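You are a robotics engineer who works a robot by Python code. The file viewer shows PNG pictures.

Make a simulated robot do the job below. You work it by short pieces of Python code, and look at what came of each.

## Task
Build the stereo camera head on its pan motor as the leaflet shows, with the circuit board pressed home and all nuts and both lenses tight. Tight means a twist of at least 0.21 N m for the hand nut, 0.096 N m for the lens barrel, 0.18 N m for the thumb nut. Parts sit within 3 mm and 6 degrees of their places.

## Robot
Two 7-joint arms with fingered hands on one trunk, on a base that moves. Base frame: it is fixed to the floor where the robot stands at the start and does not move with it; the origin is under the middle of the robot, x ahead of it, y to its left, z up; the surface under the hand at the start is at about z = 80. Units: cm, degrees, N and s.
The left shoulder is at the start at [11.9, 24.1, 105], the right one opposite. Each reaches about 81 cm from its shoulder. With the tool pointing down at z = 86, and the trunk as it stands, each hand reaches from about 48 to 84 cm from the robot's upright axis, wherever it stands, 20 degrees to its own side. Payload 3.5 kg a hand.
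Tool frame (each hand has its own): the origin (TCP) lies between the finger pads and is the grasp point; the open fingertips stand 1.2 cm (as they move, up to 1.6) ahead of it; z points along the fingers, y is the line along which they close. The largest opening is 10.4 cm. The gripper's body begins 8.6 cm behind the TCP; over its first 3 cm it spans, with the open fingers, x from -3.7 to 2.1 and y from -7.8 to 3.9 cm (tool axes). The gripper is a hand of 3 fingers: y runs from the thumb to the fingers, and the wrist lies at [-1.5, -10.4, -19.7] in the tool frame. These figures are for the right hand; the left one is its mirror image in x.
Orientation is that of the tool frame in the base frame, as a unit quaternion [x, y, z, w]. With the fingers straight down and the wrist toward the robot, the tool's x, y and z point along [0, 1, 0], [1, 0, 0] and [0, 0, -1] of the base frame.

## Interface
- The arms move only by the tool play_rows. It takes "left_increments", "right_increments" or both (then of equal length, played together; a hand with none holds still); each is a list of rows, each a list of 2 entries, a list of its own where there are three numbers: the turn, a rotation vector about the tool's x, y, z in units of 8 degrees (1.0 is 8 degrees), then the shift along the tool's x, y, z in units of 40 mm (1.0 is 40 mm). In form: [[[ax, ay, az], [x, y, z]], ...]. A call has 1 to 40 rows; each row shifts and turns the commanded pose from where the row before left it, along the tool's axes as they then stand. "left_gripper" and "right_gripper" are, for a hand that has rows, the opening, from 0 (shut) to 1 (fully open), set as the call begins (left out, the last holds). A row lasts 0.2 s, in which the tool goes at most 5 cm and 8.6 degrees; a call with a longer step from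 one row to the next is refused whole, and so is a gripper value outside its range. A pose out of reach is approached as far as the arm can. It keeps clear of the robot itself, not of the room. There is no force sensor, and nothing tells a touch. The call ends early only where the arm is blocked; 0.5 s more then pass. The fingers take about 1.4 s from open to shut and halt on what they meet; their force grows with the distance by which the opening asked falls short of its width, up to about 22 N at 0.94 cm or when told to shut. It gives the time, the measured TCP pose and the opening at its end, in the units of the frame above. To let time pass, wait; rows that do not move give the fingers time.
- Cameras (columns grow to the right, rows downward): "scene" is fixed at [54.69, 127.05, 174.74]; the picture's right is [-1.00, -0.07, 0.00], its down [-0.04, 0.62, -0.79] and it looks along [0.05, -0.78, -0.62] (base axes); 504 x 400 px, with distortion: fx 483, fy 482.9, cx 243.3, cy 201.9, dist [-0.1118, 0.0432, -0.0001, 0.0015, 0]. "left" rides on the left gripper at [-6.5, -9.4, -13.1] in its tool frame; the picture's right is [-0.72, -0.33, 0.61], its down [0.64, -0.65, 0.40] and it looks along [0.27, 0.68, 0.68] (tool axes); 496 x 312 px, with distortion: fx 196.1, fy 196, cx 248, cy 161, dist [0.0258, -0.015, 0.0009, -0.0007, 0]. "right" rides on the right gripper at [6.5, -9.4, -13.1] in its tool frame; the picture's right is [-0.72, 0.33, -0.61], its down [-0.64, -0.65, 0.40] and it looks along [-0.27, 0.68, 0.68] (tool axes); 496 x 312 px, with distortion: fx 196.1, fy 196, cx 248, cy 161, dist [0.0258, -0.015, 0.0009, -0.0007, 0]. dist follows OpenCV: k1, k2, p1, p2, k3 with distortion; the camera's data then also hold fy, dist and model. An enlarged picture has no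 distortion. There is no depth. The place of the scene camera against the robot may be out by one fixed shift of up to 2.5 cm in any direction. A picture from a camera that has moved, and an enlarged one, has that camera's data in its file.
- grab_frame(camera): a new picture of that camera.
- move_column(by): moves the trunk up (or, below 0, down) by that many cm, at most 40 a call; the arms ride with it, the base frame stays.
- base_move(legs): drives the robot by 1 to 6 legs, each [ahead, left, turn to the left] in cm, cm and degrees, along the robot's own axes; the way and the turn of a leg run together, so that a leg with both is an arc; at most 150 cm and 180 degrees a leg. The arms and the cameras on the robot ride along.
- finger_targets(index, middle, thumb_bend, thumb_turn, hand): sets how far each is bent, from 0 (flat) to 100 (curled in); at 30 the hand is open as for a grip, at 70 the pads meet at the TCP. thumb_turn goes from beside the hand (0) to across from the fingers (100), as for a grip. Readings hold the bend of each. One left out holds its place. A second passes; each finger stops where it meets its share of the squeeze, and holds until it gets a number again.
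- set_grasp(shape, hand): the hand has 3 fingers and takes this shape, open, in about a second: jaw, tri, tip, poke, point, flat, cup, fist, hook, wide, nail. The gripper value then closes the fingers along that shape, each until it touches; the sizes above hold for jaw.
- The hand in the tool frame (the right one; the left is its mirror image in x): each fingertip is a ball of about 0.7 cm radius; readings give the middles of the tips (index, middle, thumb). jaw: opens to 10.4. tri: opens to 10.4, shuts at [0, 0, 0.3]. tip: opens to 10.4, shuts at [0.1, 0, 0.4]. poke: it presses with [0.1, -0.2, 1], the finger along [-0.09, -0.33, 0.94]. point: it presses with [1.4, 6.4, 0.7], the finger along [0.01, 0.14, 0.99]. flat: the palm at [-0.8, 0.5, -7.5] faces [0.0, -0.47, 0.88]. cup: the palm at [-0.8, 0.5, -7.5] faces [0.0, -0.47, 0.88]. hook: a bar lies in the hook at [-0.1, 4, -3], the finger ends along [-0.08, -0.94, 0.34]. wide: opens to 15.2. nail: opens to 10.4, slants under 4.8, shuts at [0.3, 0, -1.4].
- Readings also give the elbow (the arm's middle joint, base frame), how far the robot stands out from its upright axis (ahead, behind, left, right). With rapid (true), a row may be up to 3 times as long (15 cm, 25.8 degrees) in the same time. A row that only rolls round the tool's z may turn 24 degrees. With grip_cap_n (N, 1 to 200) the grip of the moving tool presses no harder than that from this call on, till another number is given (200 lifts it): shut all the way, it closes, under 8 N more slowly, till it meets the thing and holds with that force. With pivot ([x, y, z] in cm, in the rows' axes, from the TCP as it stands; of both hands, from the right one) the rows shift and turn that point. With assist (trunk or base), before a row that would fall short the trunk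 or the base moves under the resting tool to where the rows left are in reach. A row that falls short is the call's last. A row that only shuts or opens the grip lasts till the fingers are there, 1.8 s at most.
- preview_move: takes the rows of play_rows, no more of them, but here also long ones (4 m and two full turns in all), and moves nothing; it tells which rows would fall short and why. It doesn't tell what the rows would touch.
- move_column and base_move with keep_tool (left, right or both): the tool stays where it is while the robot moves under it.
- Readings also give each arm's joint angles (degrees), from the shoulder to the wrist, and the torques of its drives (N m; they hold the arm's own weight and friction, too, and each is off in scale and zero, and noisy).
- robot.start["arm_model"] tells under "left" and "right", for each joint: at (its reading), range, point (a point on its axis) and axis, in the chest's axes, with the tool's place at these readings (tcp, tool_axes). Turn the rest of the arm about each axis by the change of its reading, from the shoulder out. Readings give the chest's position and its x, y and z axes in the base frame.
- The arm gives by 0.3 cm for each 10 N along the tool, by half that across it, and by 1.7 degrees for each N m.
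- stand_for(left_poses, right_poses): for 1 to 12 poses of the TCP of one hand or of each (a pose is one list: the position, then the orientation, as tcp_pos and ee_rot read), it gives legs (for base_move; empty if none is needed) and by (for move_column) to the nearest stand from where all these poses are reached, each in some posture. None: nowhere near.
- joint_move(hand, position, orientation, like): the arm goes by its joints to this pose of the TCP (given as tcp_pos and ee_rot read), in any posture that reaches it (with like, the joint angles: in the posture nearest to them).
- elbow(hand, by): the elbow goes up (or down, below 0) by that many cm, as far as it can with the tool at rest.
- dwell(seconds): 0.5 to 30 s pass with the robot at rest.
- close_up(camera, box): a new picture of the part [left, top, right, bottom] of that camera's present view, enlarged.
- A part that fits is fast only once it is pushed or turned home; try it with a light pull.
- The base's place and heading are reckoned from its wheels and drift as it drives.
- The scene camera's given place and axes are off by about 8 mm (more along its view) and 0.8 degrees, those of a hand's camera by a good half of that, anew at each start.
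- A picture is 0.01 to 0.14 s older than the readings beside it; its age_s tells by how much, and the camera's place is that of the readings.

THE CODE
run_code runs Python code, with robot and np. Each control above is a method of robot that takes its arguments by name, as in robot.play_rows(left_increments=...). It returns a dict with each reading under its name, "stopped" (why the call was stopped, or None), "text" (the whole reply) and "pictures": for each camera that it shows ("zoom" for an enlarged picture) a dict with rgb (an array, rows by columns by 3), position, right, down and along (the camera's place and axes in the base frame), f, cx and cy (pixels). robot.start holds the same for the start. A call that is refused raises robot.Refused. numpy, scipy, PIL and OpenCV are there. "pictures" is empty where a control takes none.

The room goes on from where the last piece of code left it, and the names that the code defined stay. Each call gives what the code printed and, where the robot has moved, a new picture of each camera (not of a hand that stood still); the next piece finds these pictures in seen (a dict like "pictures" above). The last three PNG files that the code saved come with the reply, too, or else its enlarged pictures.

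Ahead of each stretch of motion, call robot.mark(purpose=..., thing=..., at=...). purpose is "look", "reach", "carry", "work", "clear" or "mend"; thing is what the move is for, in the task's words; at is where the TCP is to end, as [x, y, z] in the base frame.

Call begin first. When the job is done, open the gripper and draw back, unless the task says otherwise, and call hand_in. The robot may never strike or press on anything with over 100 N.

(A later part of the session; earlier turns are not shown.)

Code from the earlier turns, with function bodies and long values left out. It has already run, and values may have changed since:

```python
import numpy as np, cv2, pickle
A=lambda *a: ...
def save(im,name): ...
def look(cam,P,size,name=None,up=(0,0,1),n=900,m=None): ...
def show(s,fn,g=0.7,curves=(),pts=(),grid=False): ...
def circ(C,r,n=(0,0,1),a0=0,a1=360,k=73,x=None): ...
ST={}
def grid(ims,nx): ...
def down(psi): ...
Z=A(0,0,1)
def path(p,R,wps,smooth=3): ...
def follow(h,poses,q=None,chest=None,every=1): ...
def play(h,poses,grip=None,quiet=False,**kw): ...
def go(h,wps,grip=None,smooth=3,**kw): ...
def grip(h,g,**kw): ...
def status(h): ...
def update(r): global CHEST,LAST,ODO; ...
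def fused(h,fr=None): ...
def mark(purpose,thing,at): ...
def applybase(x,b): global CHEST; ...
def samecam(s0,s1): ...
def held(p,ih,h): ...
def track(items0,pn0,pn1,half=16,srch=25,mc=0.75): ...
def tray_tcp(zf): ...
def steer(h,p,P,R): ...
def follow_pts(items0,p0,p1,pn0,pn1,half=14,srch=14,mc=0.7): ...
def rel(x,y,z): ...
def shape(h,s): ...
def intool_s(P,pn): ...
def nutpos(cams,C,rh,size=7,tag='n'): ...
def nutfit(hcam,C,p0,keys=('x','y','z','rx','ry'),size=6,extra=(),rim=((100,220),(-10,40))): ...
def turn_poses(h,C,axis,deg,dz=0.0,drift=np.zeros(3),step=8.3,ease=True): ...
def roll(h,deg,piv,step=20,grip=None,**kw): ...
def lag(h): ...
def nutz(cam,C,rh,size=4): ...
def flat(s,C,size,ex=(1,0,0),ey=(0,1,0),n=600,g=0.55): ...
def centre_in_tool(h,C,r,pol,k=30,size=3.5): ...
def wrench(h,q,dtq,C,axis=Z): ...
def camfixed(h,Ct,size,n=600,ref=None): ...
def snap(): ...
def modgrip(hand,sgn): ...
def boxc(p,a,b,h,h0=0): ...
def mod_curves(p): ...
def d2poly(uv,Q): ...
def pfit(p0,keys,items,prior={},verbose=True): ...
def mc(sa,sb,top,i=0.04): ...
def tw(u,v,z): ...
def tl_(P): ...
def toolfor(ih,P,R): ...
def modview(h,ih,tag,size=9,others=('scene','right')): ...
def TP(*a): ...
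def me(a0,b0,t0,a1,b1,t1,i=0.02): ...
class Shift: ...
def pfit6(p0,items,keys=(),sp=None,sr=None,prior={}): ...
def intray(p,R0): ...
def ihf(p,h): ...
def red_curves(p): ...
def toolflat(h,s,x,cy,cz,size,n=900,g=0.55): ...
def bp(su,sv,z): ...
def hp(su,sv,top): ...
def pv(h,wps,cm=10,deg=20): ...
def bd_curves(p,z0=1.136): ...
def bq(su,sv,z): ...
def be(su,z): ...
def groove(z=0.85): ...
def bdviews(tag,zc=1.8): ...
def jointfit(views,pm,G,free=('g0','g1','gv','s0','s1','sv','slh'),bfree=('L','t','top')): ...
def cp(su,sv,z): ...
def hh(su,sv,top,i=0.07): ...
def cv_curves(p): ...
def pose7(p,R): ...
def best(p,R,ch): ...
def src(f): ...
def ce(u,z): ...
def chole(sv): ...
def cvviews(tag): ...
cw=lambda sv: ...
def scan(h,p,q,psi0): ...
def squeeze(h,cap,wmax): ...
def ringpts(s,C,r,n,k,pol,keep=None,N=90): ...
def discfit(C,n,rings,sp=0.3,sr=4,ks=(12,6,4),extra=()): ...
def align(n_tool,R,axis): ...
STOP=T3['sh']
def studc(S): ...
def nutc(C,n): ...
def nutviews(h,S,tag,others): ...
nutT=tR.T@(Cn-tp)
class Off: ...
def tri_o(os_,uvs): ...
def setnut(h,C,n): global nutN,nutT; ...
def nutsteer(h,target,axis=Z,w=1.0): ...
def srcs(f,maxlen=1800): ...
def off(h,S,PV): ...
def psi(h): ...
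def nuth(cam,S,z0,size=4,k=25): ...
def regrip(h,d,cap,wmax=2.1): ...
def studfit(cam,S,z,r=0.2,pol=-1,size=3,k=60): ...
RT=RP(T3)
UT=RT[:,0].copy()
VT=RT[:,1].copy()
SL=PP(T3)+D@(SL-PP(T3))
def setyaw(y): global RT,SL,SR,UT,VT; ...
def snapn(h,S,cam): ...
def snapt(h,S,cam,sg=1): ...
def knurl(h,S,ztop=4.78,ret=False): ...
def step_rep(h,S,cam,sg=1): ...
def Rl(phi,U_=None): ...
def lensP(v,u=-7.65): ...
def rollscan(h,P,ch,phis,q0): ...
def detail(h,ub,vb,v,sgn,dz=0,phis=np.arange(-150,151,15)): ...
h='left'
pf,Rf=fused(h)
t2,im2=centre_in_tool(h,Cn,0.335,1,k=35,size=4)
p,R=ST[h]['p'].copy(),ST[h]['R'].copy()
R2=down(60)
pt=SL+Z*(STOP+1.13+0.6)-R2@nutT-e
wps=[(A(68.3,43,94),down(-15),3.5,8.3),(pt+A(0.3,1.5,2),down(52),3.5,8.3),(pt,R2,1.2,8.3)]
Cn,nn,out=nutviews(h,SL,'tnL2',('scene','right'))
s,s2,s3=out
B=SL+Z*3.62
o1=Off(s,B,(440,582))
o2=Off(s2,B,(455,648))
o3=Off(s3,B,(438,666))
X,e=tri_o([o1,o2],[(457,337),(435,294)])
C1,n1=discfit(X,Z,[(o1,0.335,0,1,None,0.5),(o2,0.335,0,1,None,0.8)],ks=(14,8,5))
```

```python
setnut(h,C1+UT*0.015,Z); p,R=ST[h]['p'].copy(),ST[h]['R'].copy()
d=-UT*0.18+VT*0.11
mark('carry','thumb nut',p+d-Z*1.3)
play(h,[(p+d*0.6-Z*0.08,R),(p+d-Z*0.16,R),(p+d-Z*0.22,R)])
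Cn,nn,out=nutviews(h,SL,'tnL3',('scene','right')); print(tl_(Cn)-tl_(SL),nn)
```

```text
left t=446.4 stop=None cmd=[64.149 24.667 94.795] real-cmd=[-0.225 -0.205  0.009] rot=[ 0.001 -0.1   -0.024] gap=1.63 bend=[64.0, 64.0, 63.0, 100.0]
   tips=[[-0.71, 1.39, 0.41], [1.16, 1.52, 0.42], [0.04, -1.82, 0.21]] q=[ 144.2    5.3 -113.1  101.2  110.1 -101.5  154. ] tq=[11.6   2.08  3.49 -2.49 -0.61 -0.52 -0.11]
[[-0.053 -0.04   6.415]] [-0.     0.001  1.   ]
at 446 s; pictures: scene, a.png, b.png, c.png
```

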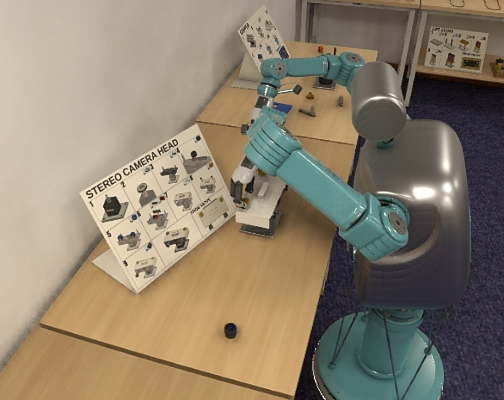

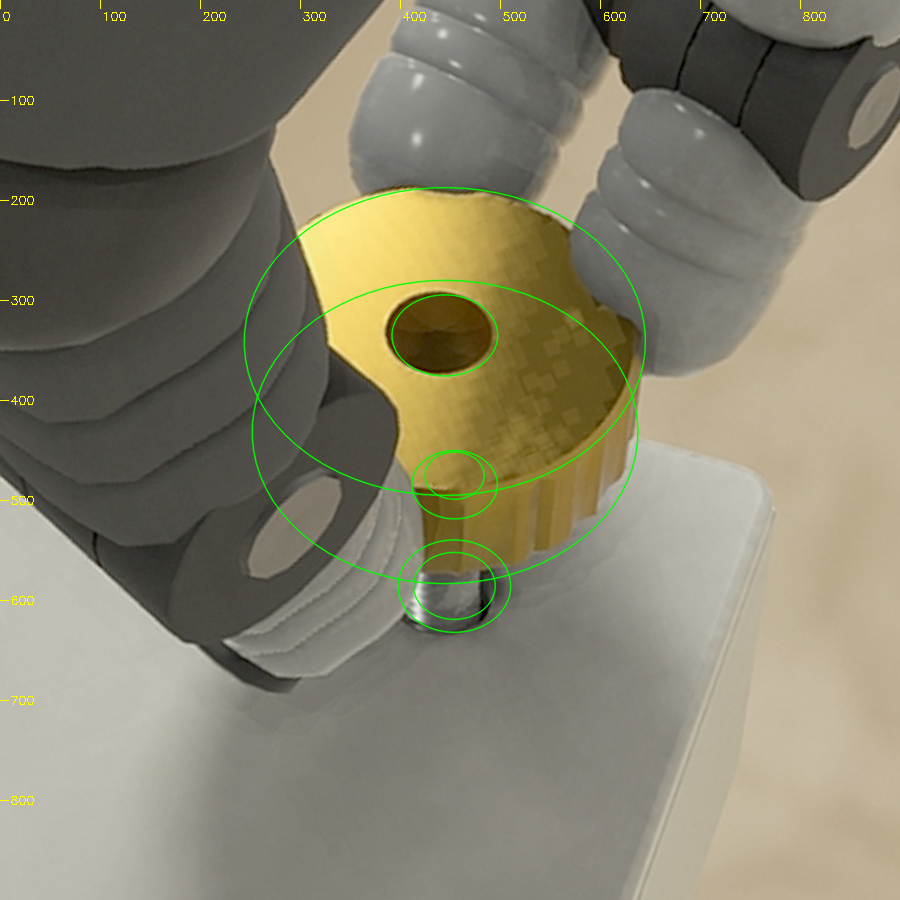

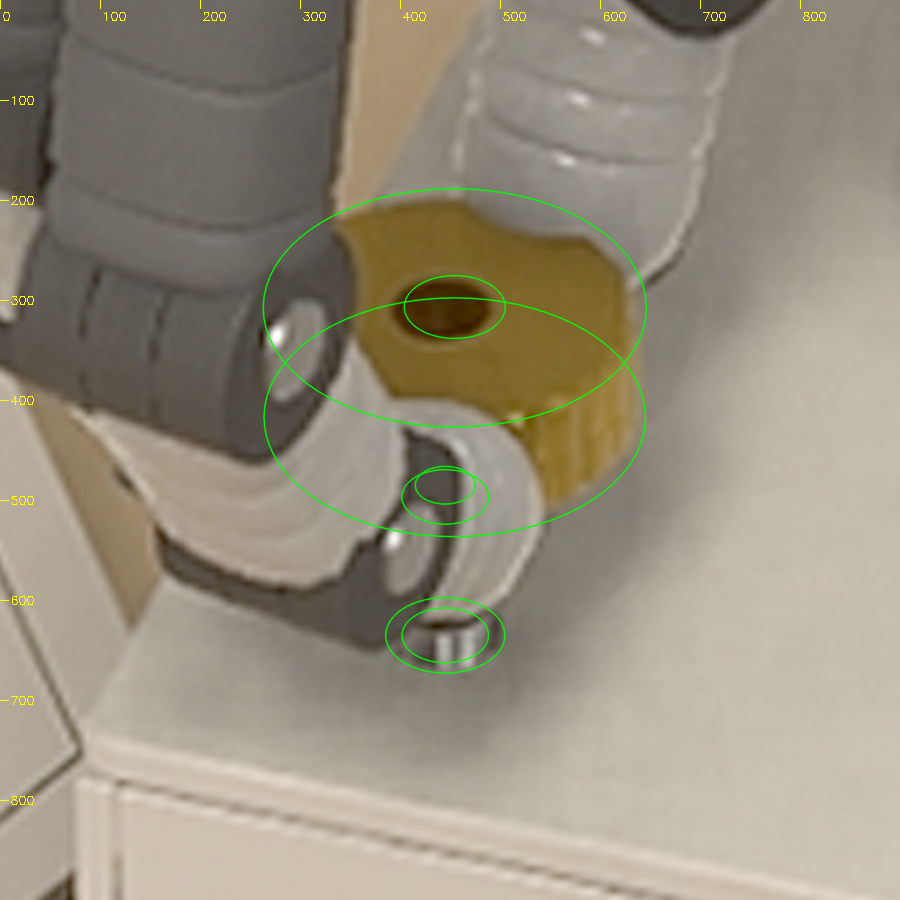

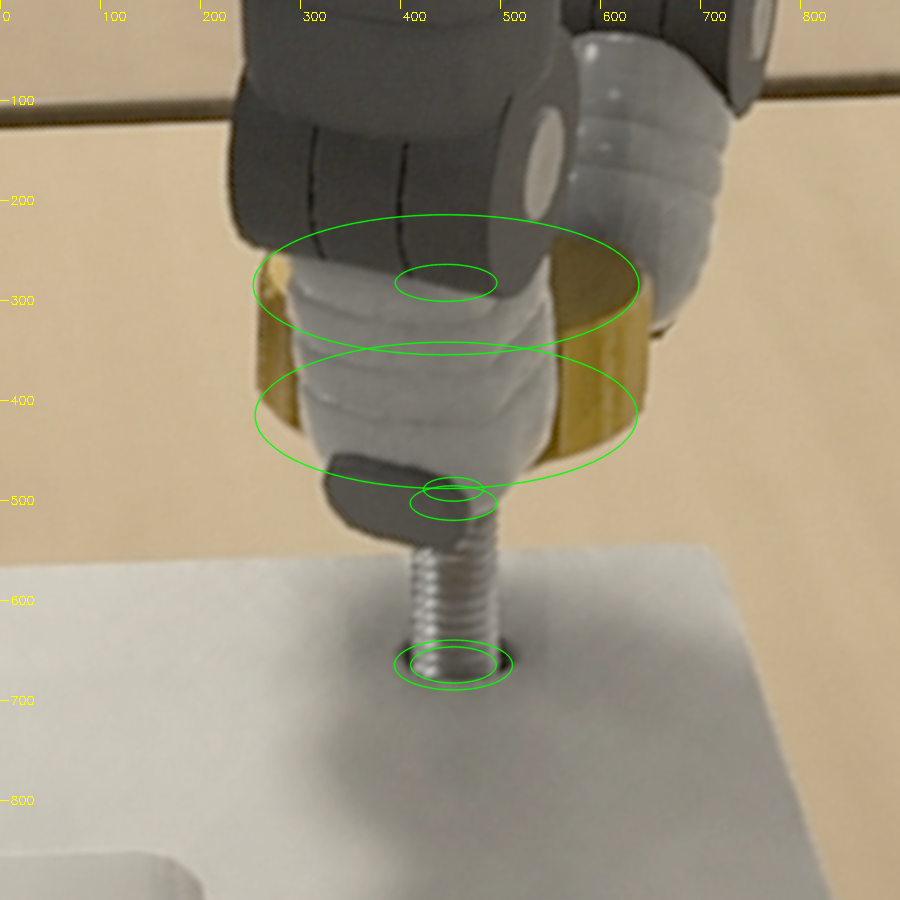

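```python
setnut(h,SL+Z*6.41-VT*0.02,Z); p,R=ST[h]['p'].copy(),ST[h]['R'].copy(); e0=fused(h)[0]-p
play(h,[(p-Z*z_+VT*0.02,R) for z_ in (0.1,0.22,0.35,0.5,0.65,0.8,0.95,1.07,1.17,1.25)]); print(fused(h)[0]-ST[h]['p']-e0)
Cn,nn,out=nutviews(h,SL,'tnL4',('scene','right')); print(tl_(Cn)-tl_(SL),nn)
```

```text
left t=448.5 stop=None cmd=[64.154 24.686 93.545] real-cmd=[-0.244 -0.231  0.011] rot=[-0.061 -0.177 -0.046] gap=1.62 bend=[65.0, 64.0, 63.0, 100.0]
   tips=[[-0.71, 1.39, 0.41], [1.16, 1.52, 0.42], [0.04, -1.82, 0.21]] q=[ 143.     5.1 -113.8  102.1  109.1 -100.4  155.3] tq=[10.47  2.08  2.36 -1.77 -0.22 -0.88 -0.2 ]
[-0.019 -0.026  0.002]
[[-0.012 -0.03   5.162]] [-0.001  0.001  1.   ]
at 449 s; pictures: scene, left, a.png, b.png, c.png
```

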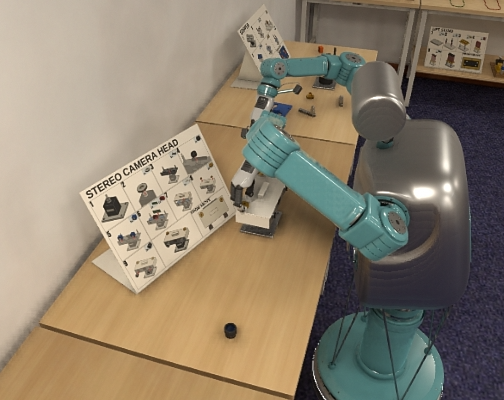

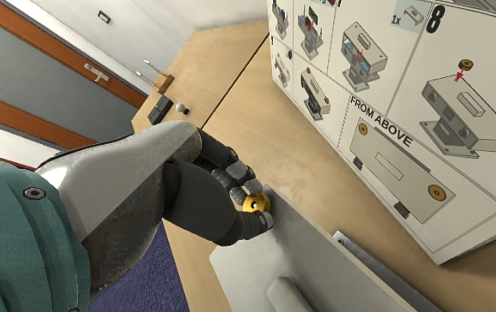

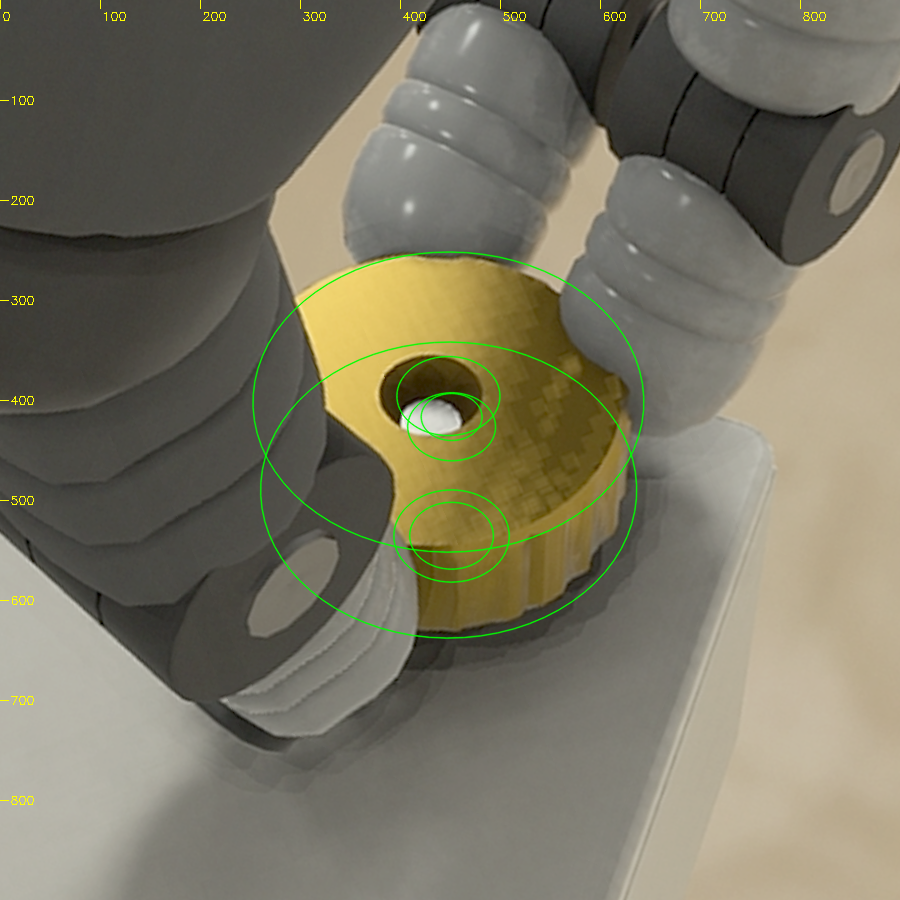

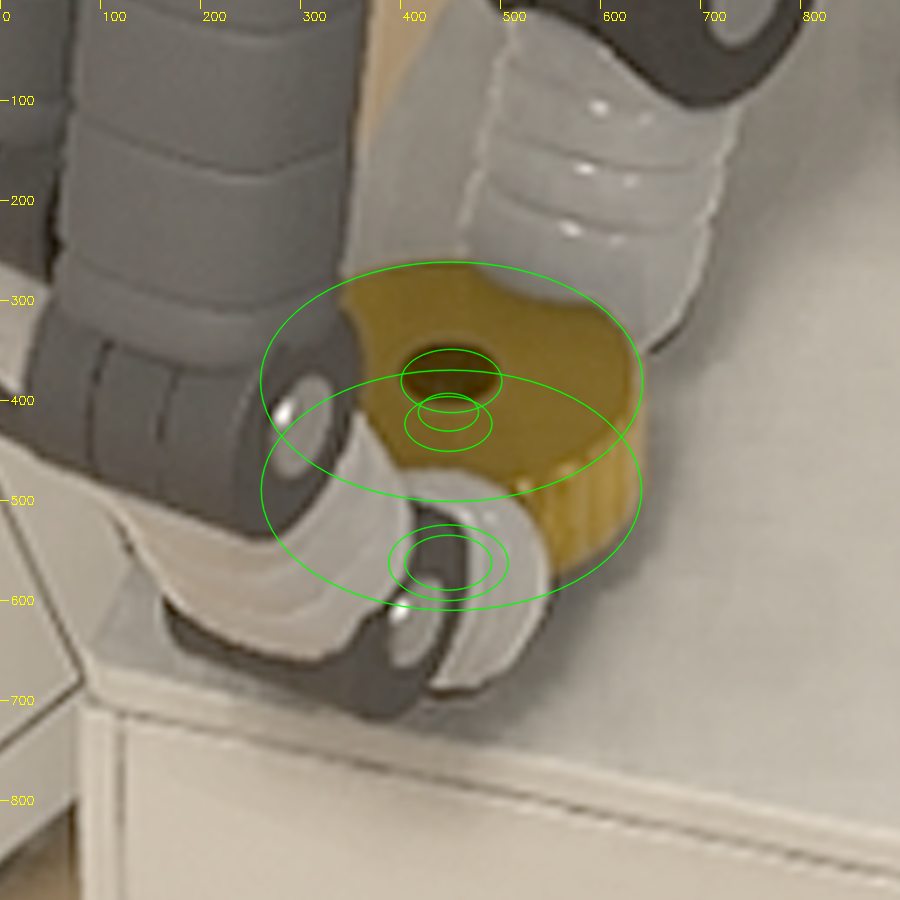

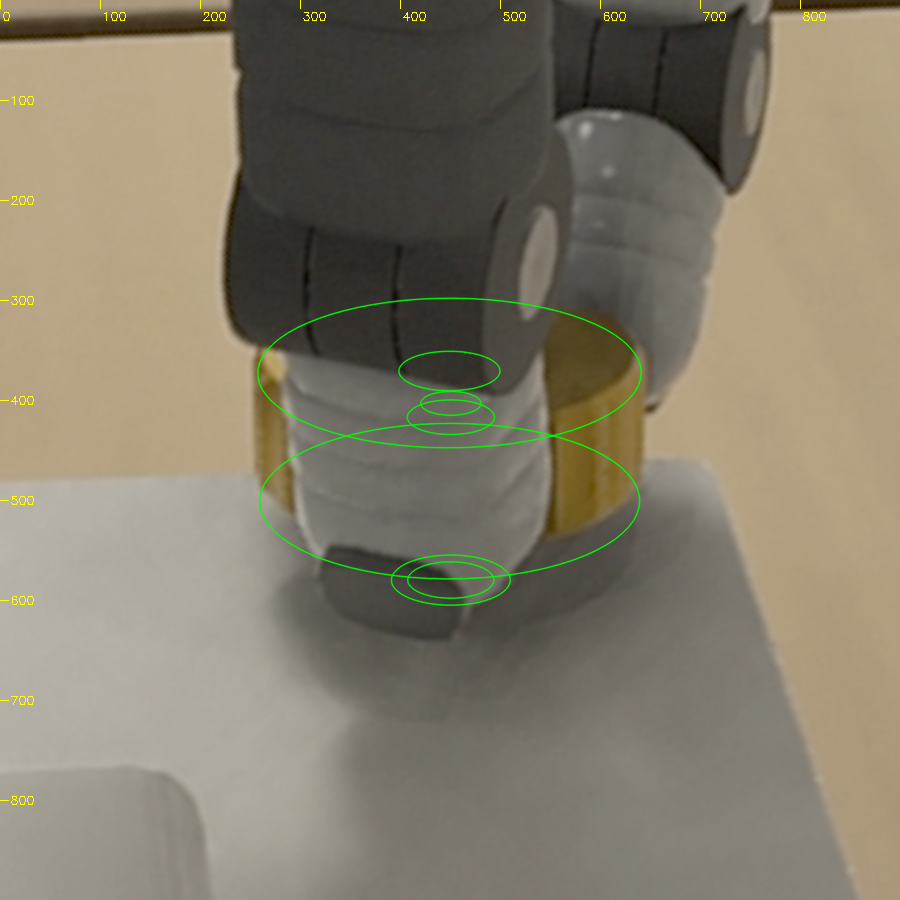

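```python
print(nutT); PVn=A(0.2,0.0,0); print(off(h,SL,PVn))
p,R=ST[h]['p'].copy(),ST[h]['R'].copy()
mark('work','thumb nut',p)
play(h,[(p-Z*0.07+VT*0.05,R)],quiet=True)
ims=[]
roll(h,115,PVn,step=15); snapn(h,SL,'right')
if np.hypot(*off(h,SL,PVn)[:2])<0.22:
    roll(h,110,PVn,step=15); snapn(h,SL,'right')
save(grid(ims,2),'a.png'); status(h)
```

```text
[0.135 0.004 0.249]
[-0.076 -0.015  5.41 ]
451.0 psi -55 lag [-0.35   0.374 -0.037] off [-0.069  0.002  5.359] gap 1.67 tq [ 9.06 -1.03  3.6  -1.26 -0.22 -0.22 -0.24] [[-0.63, 1.51, 0.39], [1.12, 1.54, 0.39], [-0.05, -1.74, 0.34]]
453.3 psi -165 lag [ 0.011 -0.024  0.071] off [-0.142  0.09   5.286] gap 1.78 tq [12.56 -0.61  4.47 -0.64 -0.08 -0.24 -0.16] [[-0.54, 1.37, 0.32], [1.12, 1.54, 0.39], [0.1, -1.66, 0.23]]
left t=453.3 stop=None cmd=[63.94  25.028 93.475] real-cmd=[-0.295 -0.162 -0.044] rot=[ 0.026 -0.005 -0.071] gap=1.78 bend=[64.0, 63.0, 62.0, 100.0]
   tips=[[-0.54, 1.37, 0.32], [1.12, 1.54, 0.39], [0.1, -1.66, 0.23]] q=[115.6  23.7 -89.   81.5 135.1 -97.9 -90.3] tq=[12.56 -0.61  4.47 -0.64 -0.08 -0.24 -0.16]
at 453 s; pictures: scene, left, a.png
```

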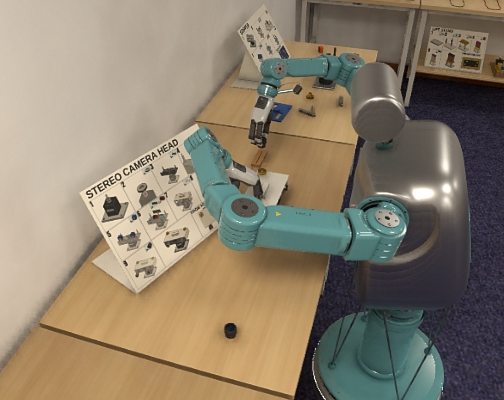

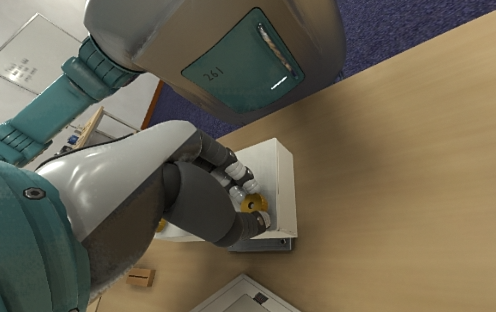

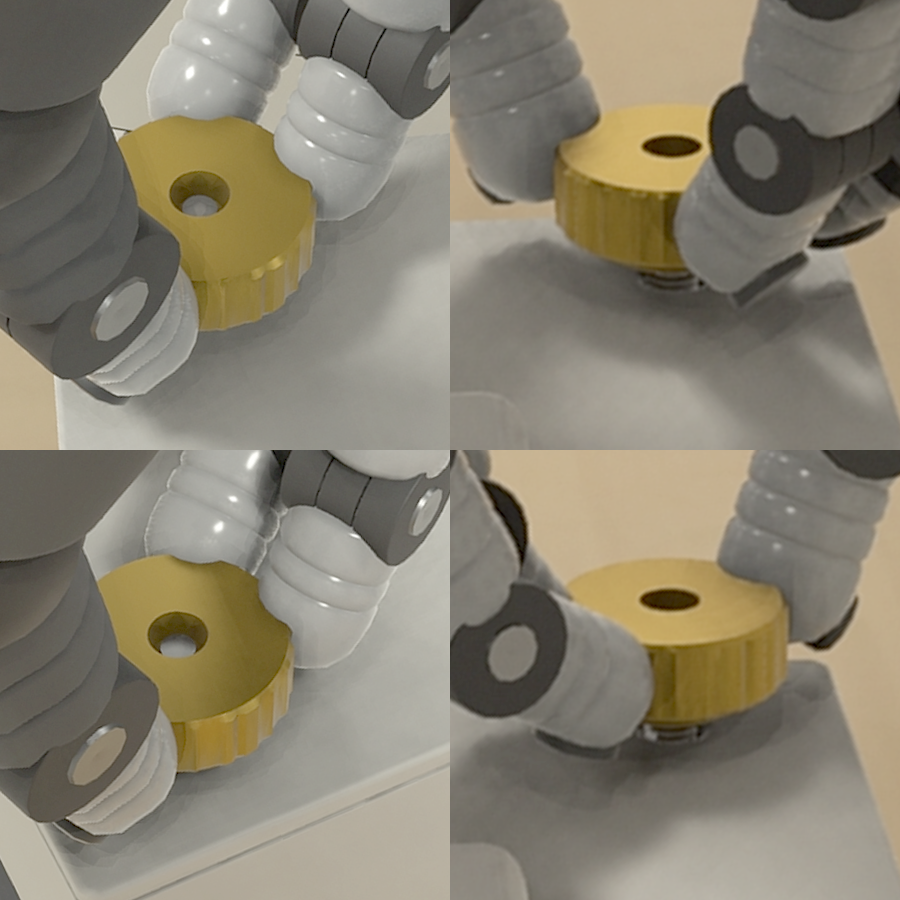

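```python
ZS=[]; ims=[]; zz=5.19
for k,dz in enumerate((0.13,0.06,0.04,0.0)):
    grip(h,0.35,quiet=True); roll(h,-225,PVn,step=22)
    z1,i1=nuth('scene',SL,zz); ZS.append(round(z1,3)); ims.append(i1); zz=z1-0.065; print('   open: off',off(h,SL,PVn),'gap',ST[h]['gap'])
    if len(ZS)>1 and ZS[-2]-ZS[-1]<0.025: break
    g=regrip(h,(UT*0.08 if k==0 else 0)-Z*dz,10); t0=LAST['time']
    roll(h,225,PVn,step=18); print(k,t0,LAST['time'],'gap',g,ST[h]['gap'],'lag',lag(h),'off',off(h,SL,PVn),'tq',ST[h]['tq'],ST[h]['tips'].tolist())
    if ST[h]['gap']<1.5: break
print(ZS); z1,i1=nuth('right',SL,zz); save(grid(ims+[i1],3),'a.png'); status(h)
```

```text
top scene [-0.028 -0.009  5.152] r=0.327 mad=0.14 inl=1.00 shift=[3.3 3.3]
   open: off [-0.088  0.161  5.256] gap 3.51
0 459.3 462.7 gap 1.58 1.34 lag [-0.394  0.104  0.261] off [-0.306 -0.064  5.135] tq [15.37  0.83  5.19 -2.1  -1.22  0.48 -0.26] [[-0.62, 1.16, 0.47], [1.09, 1.46, 0.46], [0.07, -1.88, 0.32]]
[np.float64(5.152)]
  top right [-0.079  0.008  5.123] r=0.324 mad=0.18 inl=0.84 shift=[-8.9 -3.3]
left t=462.7 stop=None cmd=[64.018 25.01  93.345] real-cmd=[-0.567 -0.254 -0.066] rot=[-0.203  0.353 -0.261] gap=1.34 bend=[64.0, 64.0, 62.0, 100.0]
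   tips=[[-0.62, 1.16, 0.47], [1.09, 1.46, 0.46], [0.07, -1.88, 0.32]] q=[115.   23.6 -89.3  81.3 135.2 -97.6 -90.9] tq=[15.37  0.83  5.19 -2.1  -1.22  0.48 -0.26]
at 463 s; pictures: scene, left, a.png
```

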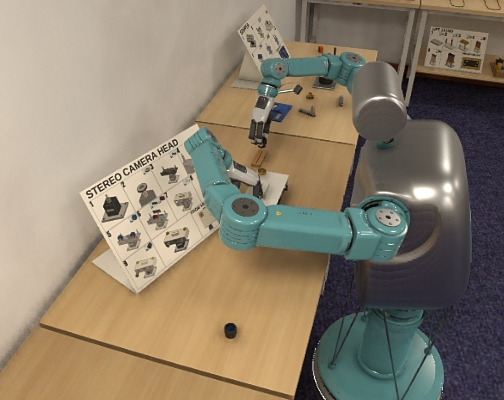

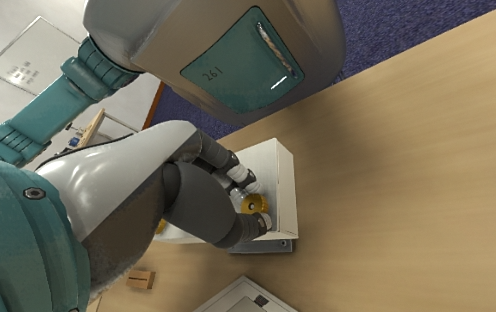

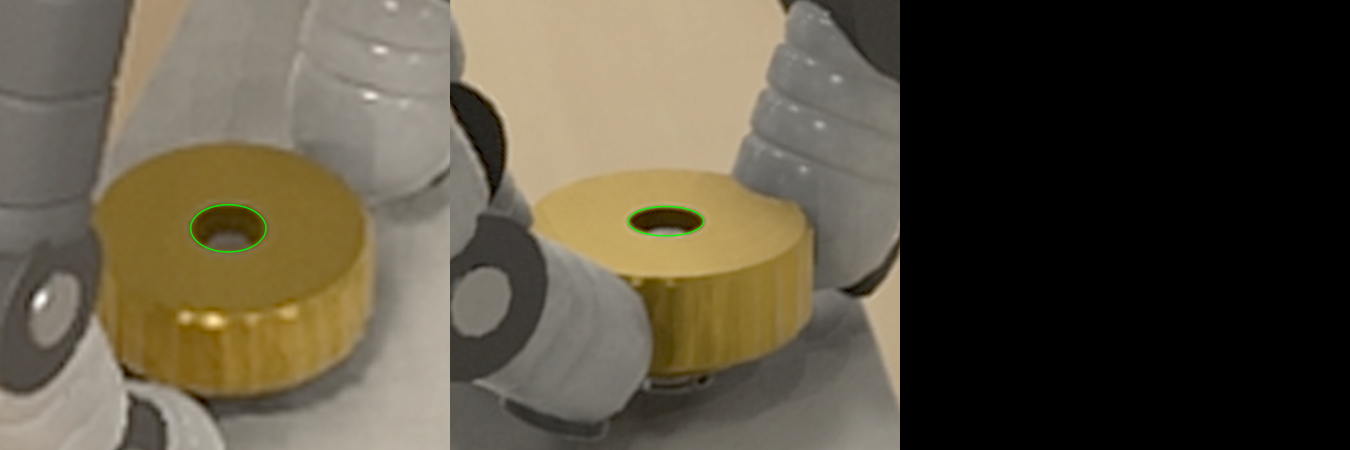

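```python
zz=5.09; ims=[]
for k,dz in enumerate((0.06,0.04,0.0)):
    grip(h,0.35,quiet=True); o_end=off(h,SL,PVn); roll(h,-225,PVn,step=22)
    z1,i1=nuth('scene',SL,zz); ZS.append(round(z1,3)); ims.append(i1); zz=z1-0.065; o_=off(h,SL,PVn); print('   open: off end',o_end,'start',o_,'gap',ST[h]['gap'])
    if ZS[-2]-ZS[-1]<0.025: break
    m=0.6*o_+0.4*o_end; d=-(UT*(m[0]+0.03)+VT*m[1])*(1 if k==0 else 0.5)
    g=regrip(h,d-Z*dz,10); t0=LAST['time']
    roll(h,225,PVn,step=18); print(k,t0,LAST['time'],'gap',g,ST[h]['gap'],'lag',lag(h),'off',off(h,SL,PVn),'tq',ST[h]['tq'],ST[h]['tips'].tolist())
    if ST[h]['gap']<1.3 or np.hypot(*off(h,SL,PVn)[:2])>0.3: break
print(ZS); z1,i1=nuth('right',SL,zz); save(grid(ims+[i1],2),'a.png'); status(h)
```

```text
top scene [-0.022 -0.007  5.09 ] r=0.328 mad=0.26 inl=0.78 shift=[ 2.6 -0. ]
   open: off end [-0.031  0.036  5.2  ] start [0.042 0.102 5.177] gap 3.63
0 469.0 472.3 gap 1.7 1.76 lag [-0.157  0.149  0.247] off [-0.142 -0.026  5.129] tq [14.81  0.67  4.37 -1.55 -0.56 -0.63 -0.05] [[-0.6, 1.41, 0.42], [1.06, 1.43, 0.37], [0.05, -1.73, 0.17]]
  top scene [-0.037 -0.012  5.038] r=0.330 mad=0.27 inl=0.77 shift=[ 4.4 -1.1]
   open: off end [-0.073  0.162  5.141] start [-0.192  0.047  5.11 ] gap 3.72
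1 478.3 481.6 gap 1.97 1.63 lag [0.013 0.201 0.533] off [-0.173  0.025  5.09 ] tq [14.23 -0.19  5.16 -1.43 -0.41  0.24 -0.22] [[-0.7, 1.27, 0.43], [1.06, 1.54, 0.49], [-0.17, -1.72, 0.25]]
  top scene [-0.02  -0.007  4.979] r=0.330 mad=0.20 inl=0.93 shift=[ 2.4 -0.6]
   open: off end [-0.092  0.049  5.151] start [0.041 0.051 5.099] gap 3.56
2 487.5 490.7 gap 1.58 1.79 lag [ 0.01  -0.188  0.262] off [-0.1    0.015  5.02 ] tq [14.88  0.48  5.23 -1.61 -0.43 -0.01 -0.21] [[-0.65, 1.4, 0.39], [1.11, 1.49, 0.4], [-0.08, -1.65, 0.2]]
[np.float64(5.152), np.float64(5.09), np.float64(5.038), np.float64(4.979)]
  top right [-0.017  0.002  5.094] r=0.327 mad=0.22 inl=1.00 shift=[ -1.6 -18. ]
left t=490.7 stop=None cmd=[63.989 24.865 93.245] real-cmd=[-0.32  -0.081 -0.08 ] rot=[ 0.184  0.039 -0.262] gap=1.79 bend=[65.0, 64.0, 62.0, 100.0]
   tips=[[-0.65, 1.4, 0.39], [1.11, 1.49, 0.4], [-0.08, -1.65, 0.2]] q=[116.   23.5 -90.3  81.3 135.6 -97.3 -91.1] tq=[14.88  0.48  5.23 -1.61 -0.43 -0.01 -0.21]
at 491 s; pictures: scene, left, a.png
```

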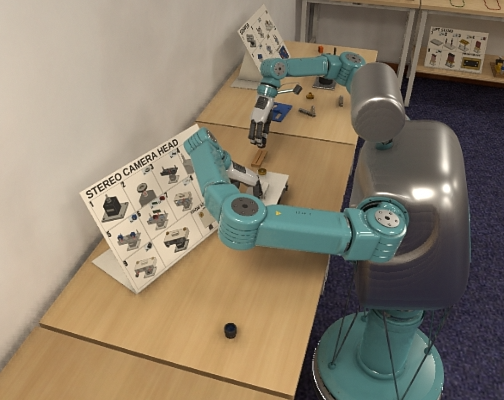

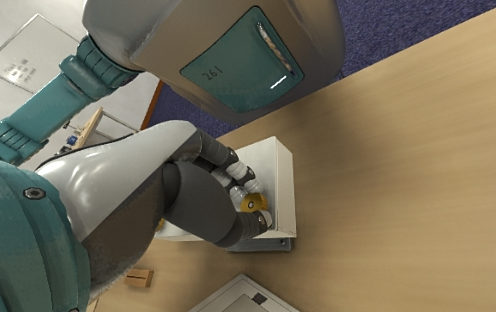

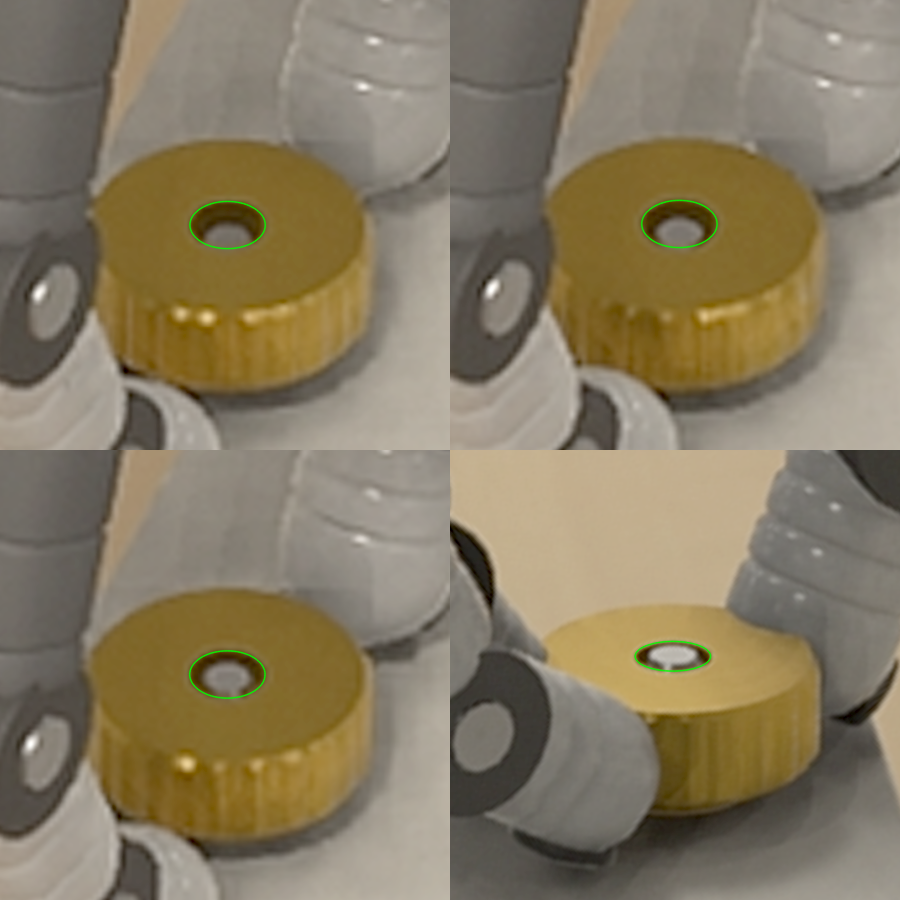

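```python
zz=4.92; ims=[]; rims=[]
for k,ang in enumerate((225,150)):
    grip(h,0.35,quiet=True); o_end=off(h,SL,PVn); roll(h,-225,PVn,step=22)
    o_=off(h,SL,PVn); print('   open: off end',o_end,'start',o_,'gap',ST[h]['gap'])
    rims.append(show(look('scene',SL+Z*4.5,4,n=450),None,curves=[circ(SL+Z*zz,1.23)],g=0.6)); zz-=0.06
    m=0.6*o_+0.4*o_end; d=-(UT*(m[0]+0.03)+VT*m[1])*0.5
    g=regrip(h,d,10); t0=LAST['time']
    roll(h,ang,PVn,step=18); snapn(h,SL,'right')
    if ST[h]['gap']<1.3 or np.hypot(*off(h,SL,PVn)[:2])>0.3: break
save(grid(ims+rims,2),'a.png'); status(h)
```

```text
open: off end [-0.012  0.073  5.009] start [-0.005  0.073  5.069] gap 3.63
499.7 psi -165 lag [-0.089  0.156  0.62 ] off [-0.077 -0.09   5.023] gap 1.49 tq [14.01 -0.16  5.51 -1.33 -0.22  0.23 -0.2 ] [[-0.75, 1.31, 0.34], [1.16, 1.42, 0.4], [-0.3, -1.67, 0.27]]
   open: off end [-0.038 -0.083  4.979] start [ 0.099 -0.081  4.95 ] gap 3.71
508.2 psi -90 lag [-0.137  0.418  0.696] off [-0.071 -0.025  5.032] gap 1.81 tq [12.53 -0.51  6.27 -1.57 -0.05  0.16 -0.21] [[-0.57, 1.5, 0.33], [1.11, 1.39, 0.37], [-0.16, -1.66, 0.35]]
left t=508.2 stop=None cmd=[63.795 24.687 93.245] real-cmd=[-0.256 -0.14  -0.07 ] rot=[-0.137 -0.418 -0.696] gap=1.81 bend=[64.0, 64.0, 62.0, 100.0]
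   tips=[[-0.57, 1.5, 0.33], [1.11, 1.39, 0.37], [-0.16, -1.66, 0.35]] q=[ 127.1   45.  -101.1  115.4  112.8  -50.9  -13.3] tq=[12.53 -0.51  6.27 -1.57 -0.05  0.16 -0.21]
at 508 s; pictures: scene, left, a.png
```

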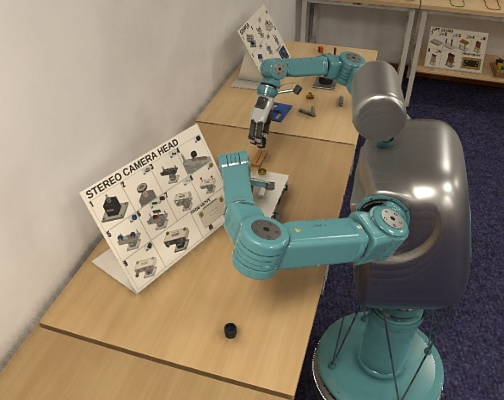

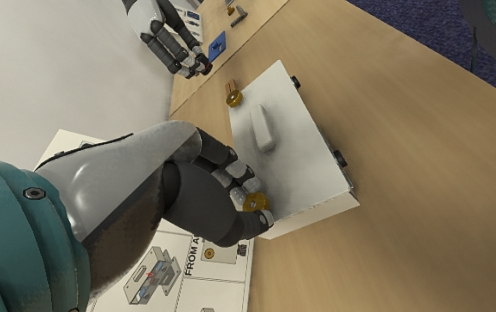

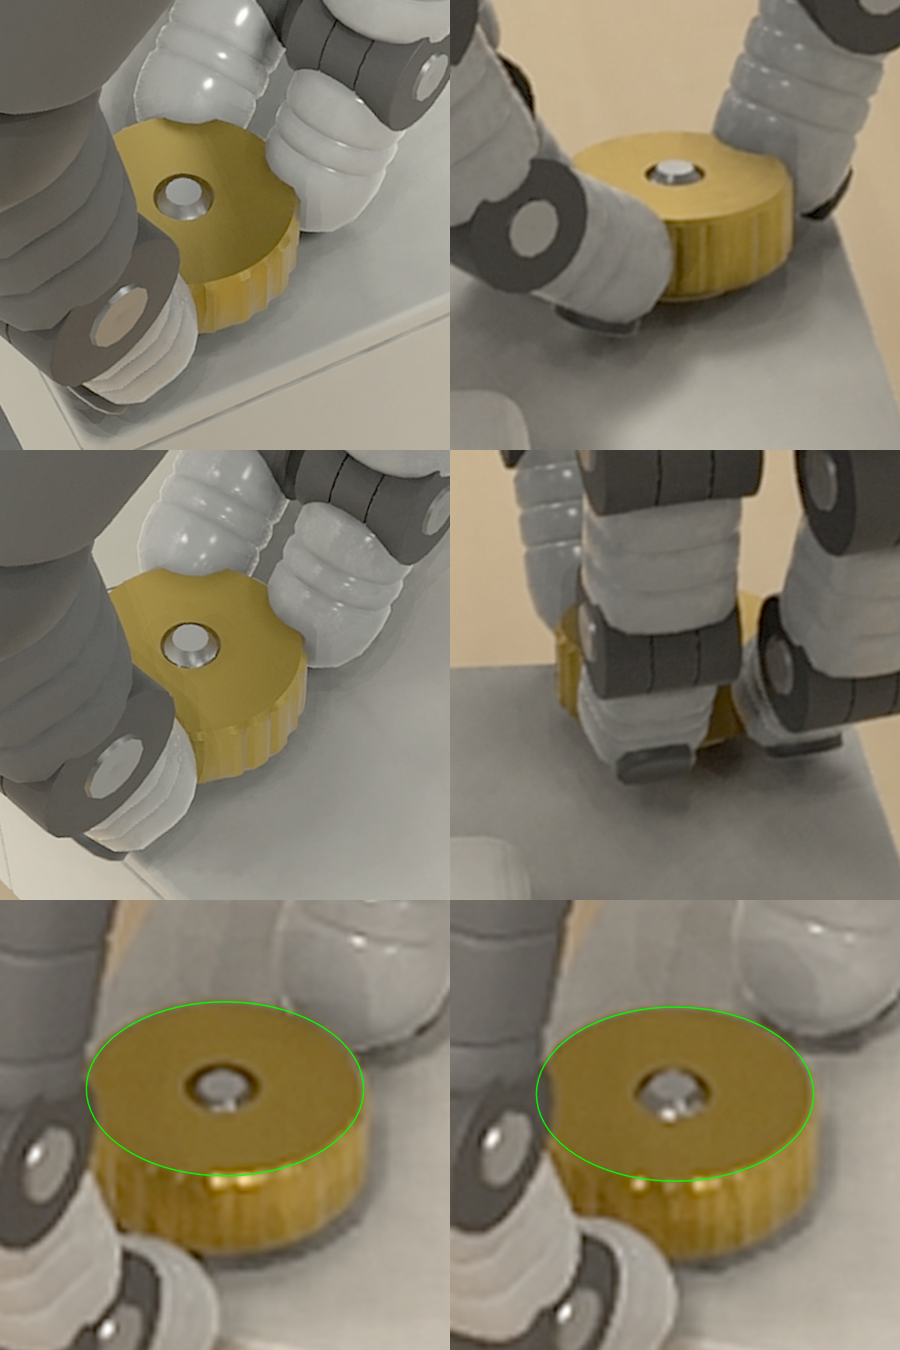

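```python
ims=[]
for k in range(2):
    roll(h,35,PVn,step=12); snapn(h,SL,'right')
    if ST[h]['gap']<1.45 or abs(ST[h]['tips'][2][0])>0.4 or np.hypot(*off(h,SL,PVn)[:2])>0.28: break
qq=ST[h]['q'].copy(); tq1=ST[h]['tq'].copy(); l1=lag(h)
grip(h,0.36); print(wrench(h,qq,tq1-ST[h]['tq'],SL+Z*4.5),l1-lag(h),off(h,SL,PVn))
roll(h,psi(h)-5,PVn,step=22); status(h); print(psi(h),off(h,SL,PVn))
t,i3=centre_in_tool(h,SL+Z*4.78,1.23,0,size=4.5); k0=knurl(h,SL); print(k0[:2])
ims+=[i3,show(look('right',SL+Z*4.3,4,n=450),None,g=.55)]
save(grid(ims,2),'a.png')
```

```text
509.4 psi -125 lag [-0.068  0.268  0.283] off [-0.081 -0.092  4.962] gap 1.82 tq [12.84 -1.16  5.53 -0.5   0.28  0.02 -0.17] [[-0.57, 1.5, 0.33], [1.03, 1.32, 0.38], [-0.23, -1.78, 0.35]]
510.6 psi -160 lag [-0.297  0.195 -0.197] off [ 0.016 -0.149  5.013] gap 1.9 tq [13.56  0.73  4.77 -0.07  0.21 -1.66 -0.06] [[-0.62, 1.6, 0.38], [1.09, 1.29, 0.31], [-0.04, -1.79, 0.19]]
left t=511.8 stop=None cmd=[63.927 24.875 93.245] real-cmd=[-0.199 -0.061 -0.036] rot=[ 0.024  0.125 -0.194] gap=3.75 bend=[55.0, 55.0, 55.0, 100.0]
   tips=[[-0.6, 2.66, 0.43], [1.05, 2.77, 0.38], [-0.15, -2.74, 0.36]] q=[114.8  25.3 -88.5  83.  134.5 -95.  -86.4] tq=[13.95 -0.85  5.22 -0.27  0.39  0.03 -0.12]
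(array([-0.5,  6.8,  1. ]), -0.23, 0.08) [-0.188  0.261 -0.391] [-0.035  0.067  5.064]
left t=514.2 stop=None cmd=[64.013 24.488 93.245] real-cmd=[-0.187 -0.118 -0.08 ] rot=[ 0.162 -0.33  -0.217] gap=3.81 bend=[55.0, 56.0, 54.0, 100.0]
   tips=[[-0.6, 2.66, 0.43], [1.16, 2.56, 0.4], [-0.01, -2.74, 0.28]] q=[ 147.7   20.  -113.2  125.6   84.3  -79.4  118.6] tq=[ 9.86 -0.25  3.7  -2.65 -0.82 -0.19 -0.17]
5.000000000000003 [-0.009  0.015  5.021]
  in tool [ 0.229 -0.017  0.241] r=1.237 mad=0.20 inl=0.96 shift=[-4.8 -0.7]
(np.float64(4.4), np.float64(0.93))
at 514 s; pictures: scene, left, a.png
```

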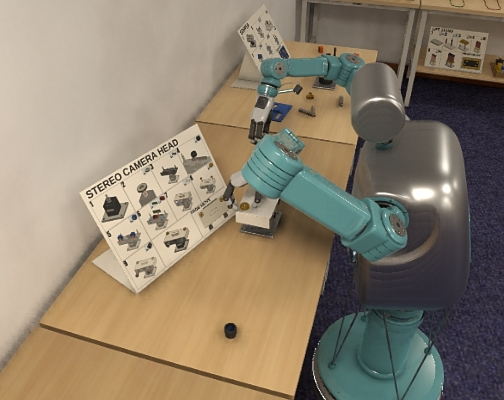

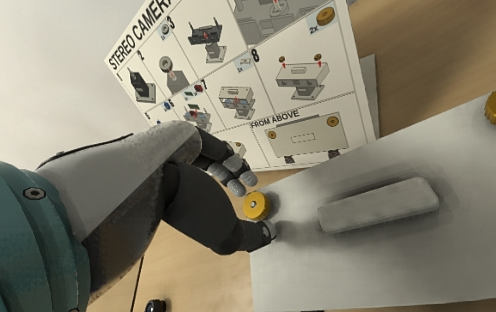

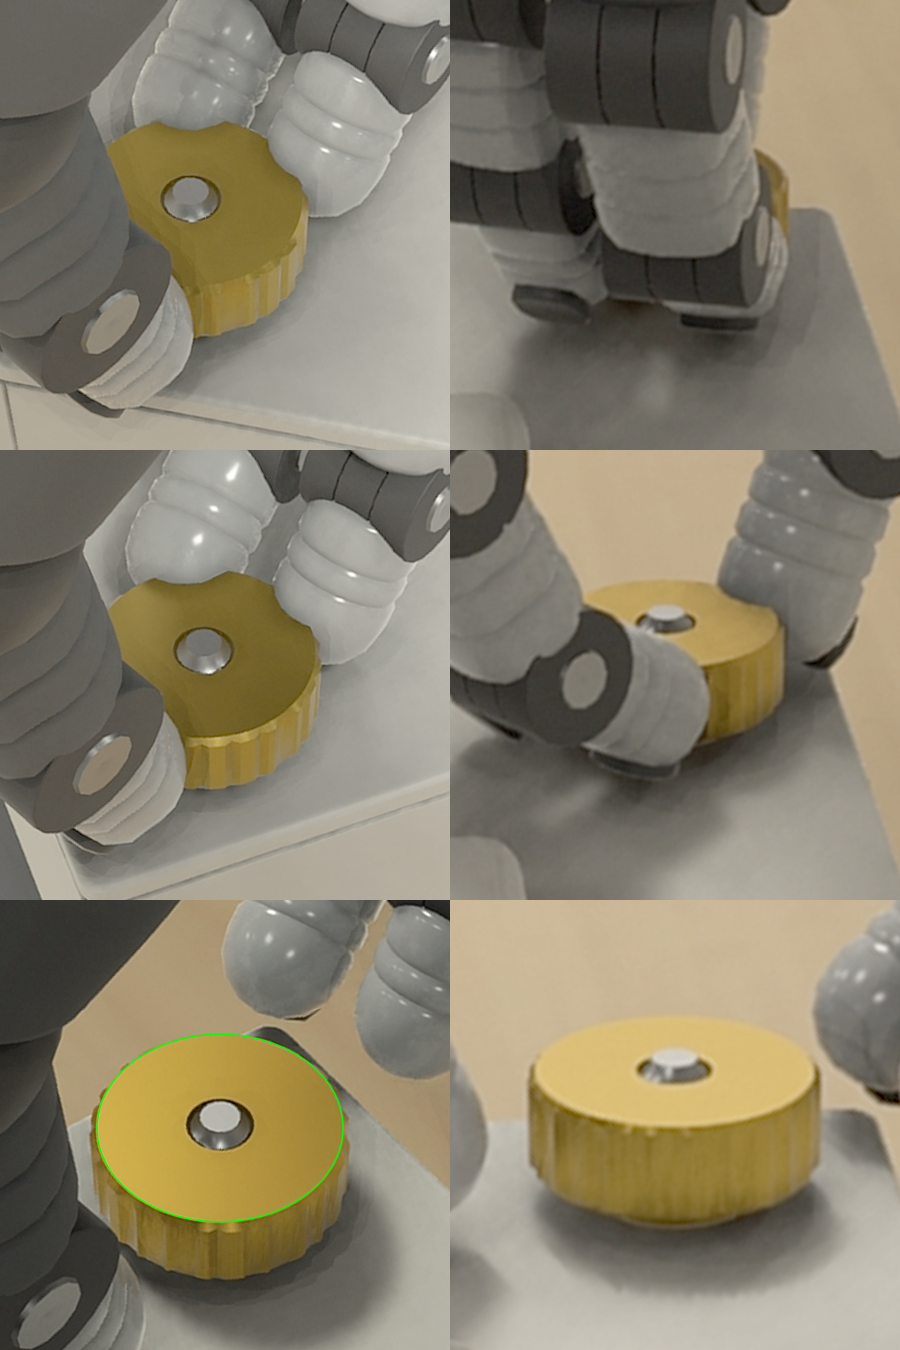

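```python
p,R=ST[h]['p'].copy(),ST[h]['R'].copy()
p2=p+R@A(0.17,-0.05,0)-Z*0.08
mark('work','thumb nut',p2)
play(h,[(0.5*(p+p2),R),(p2,R)]); tq0=ST[h]['tq'].copy(); l0=lag(h); print(off(h,SL,PVn))
t,i3=centre_in_tool(h,SL+Z*4.78,1.23,0,size=4.5)
squeeze(h,200,2.0)
PVt=A(0.06,0.03,0); ims=[]; rms=[]
w,ph=step_rep(h,SL,'right',-1)
for k in range(4):
    roll(h,8,PVt,step=4); w,ph2=step_rep(h,SL,'right',-1); d=(ph-ph2+3)%15-3; ph=ph2; print('    nut turned',round(d,1))
    if w[1]<-0.45 or abs(ST[h]['tips'][2][0])>0.7 or ST[h]['gap']<1.3: break
save(grid(ims[-4:]+rms[-4:],len(ims[-4:])),'a.png')
```

```text
left t=514.7 stop=None cmd=[63.948 24.653 93.165] real-cmd=[-0.165 -0.151 -0.102] rot=[ 0.182 -0.25  -0.372] gap=3.81 bend=[55.0, 56.0, 54.0, 100.0]
   tips=[[-0.6, 2.66, 0.43], [1.16, 2.56, 0.4], [-0.01, -2.74, 0.28]] q=[ 147.6   20.2 -113.3  125.8   84.1  -79.3  118.5] tq=[10.01  0.81  3.56 -1.92 -0.9  -0.14 -0.08]
[-0.081  0.133  4.919]
  in tool [ 0.149 -0.012  0.139] r=1.237 mad=0.22 inl=0.94 shift=[-11.1  -1.6]
left t=516.4 stop=None cmd=[63.948 24.653 93.165] real-cmd=[-0.198 -0.142 -0.06 ] rot=[ 0.237 -0.257 -0.501] gap=1.5 bend=[64.0, 65.0, 63.0, 100.0]
   tips=[[-0.48, 1.52, 0.47], [1.09, 1.3, 0.42], [0.09, -1.67, 0.3]] q=[ 147.7   20.3 -113.3  125.9   84.1  -79.3  118.4] tq=[10.8   0.12  3.65 -2.65 -1.24 -0.32  0.02]
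psi 5 wrench (array([ 1.3, -0.4,  1.1]), 0.07, 0.08) lag [-0.011  0.055  0.129] gap 1.5 tips [[-0.48, 1.52, 0.47], [1.09, 1.3, 0.42], [0.09, -1.67, 0.3]] tq7 0.02
    knurl (np.float64(4.6), np.float64(1.0))
psi -3 wrench (array([-0.1, -3.2,  0.2]), -0.19, 0.08) lag [ 0.185  0.097 -0.163] gap 1.49 tips [[-0.76, 1.45, 0.4], [1.13, 1.26, 0.27], [-0.11, -1.72, 0.27]] tq7 -0.11
    knurl (np.float64(4.5), np.float64(1.22))
    nut turned 0.1
psi -11 wrench (array([-2.8, -3.2,  0.5]), -0.2, 0.08) lag [ 0.221  0.081 -0.278] gap 1.5 tips [[-0.76, 1.65, 0.4], [1.16, 1.09, 0.34], [-0.27, -1.58, 0.33]] tq7 -0.14
    knurl (np.float64(3.5), np.float64(1.17))
    nut turned 1.0
psi -19 wrench (array([-3.2, -4.2,  1.6]), -0.36, 0.08) lag [ 0.106  0.116 -0.457] gap 1.52 tips [[-0.55, 1.7, 0.39], [1.16, 1.09, 0.34], [-0.43, -1.65, 0.39]] tq7 -0.2
    knurl (np.float64(1.5), np.float64(1.19))
    nut turned 2.0
psi -27 wrench (array([-5.6, -4.9, -0.3]), -0.37, 0.08) lag [ 0.115  0.192 -0.577] gap 1.52 tips [[-0.55, 1.7, 0.39], [1.16, 1.09, 0.34], [-0.19, -1.67, 0.27]] tq7 -0.17
    knurl (np.float64(7.8), np.float64(1.12))
    nut turned 8.7
at 520 s; pictures: scene, left, a.png
```

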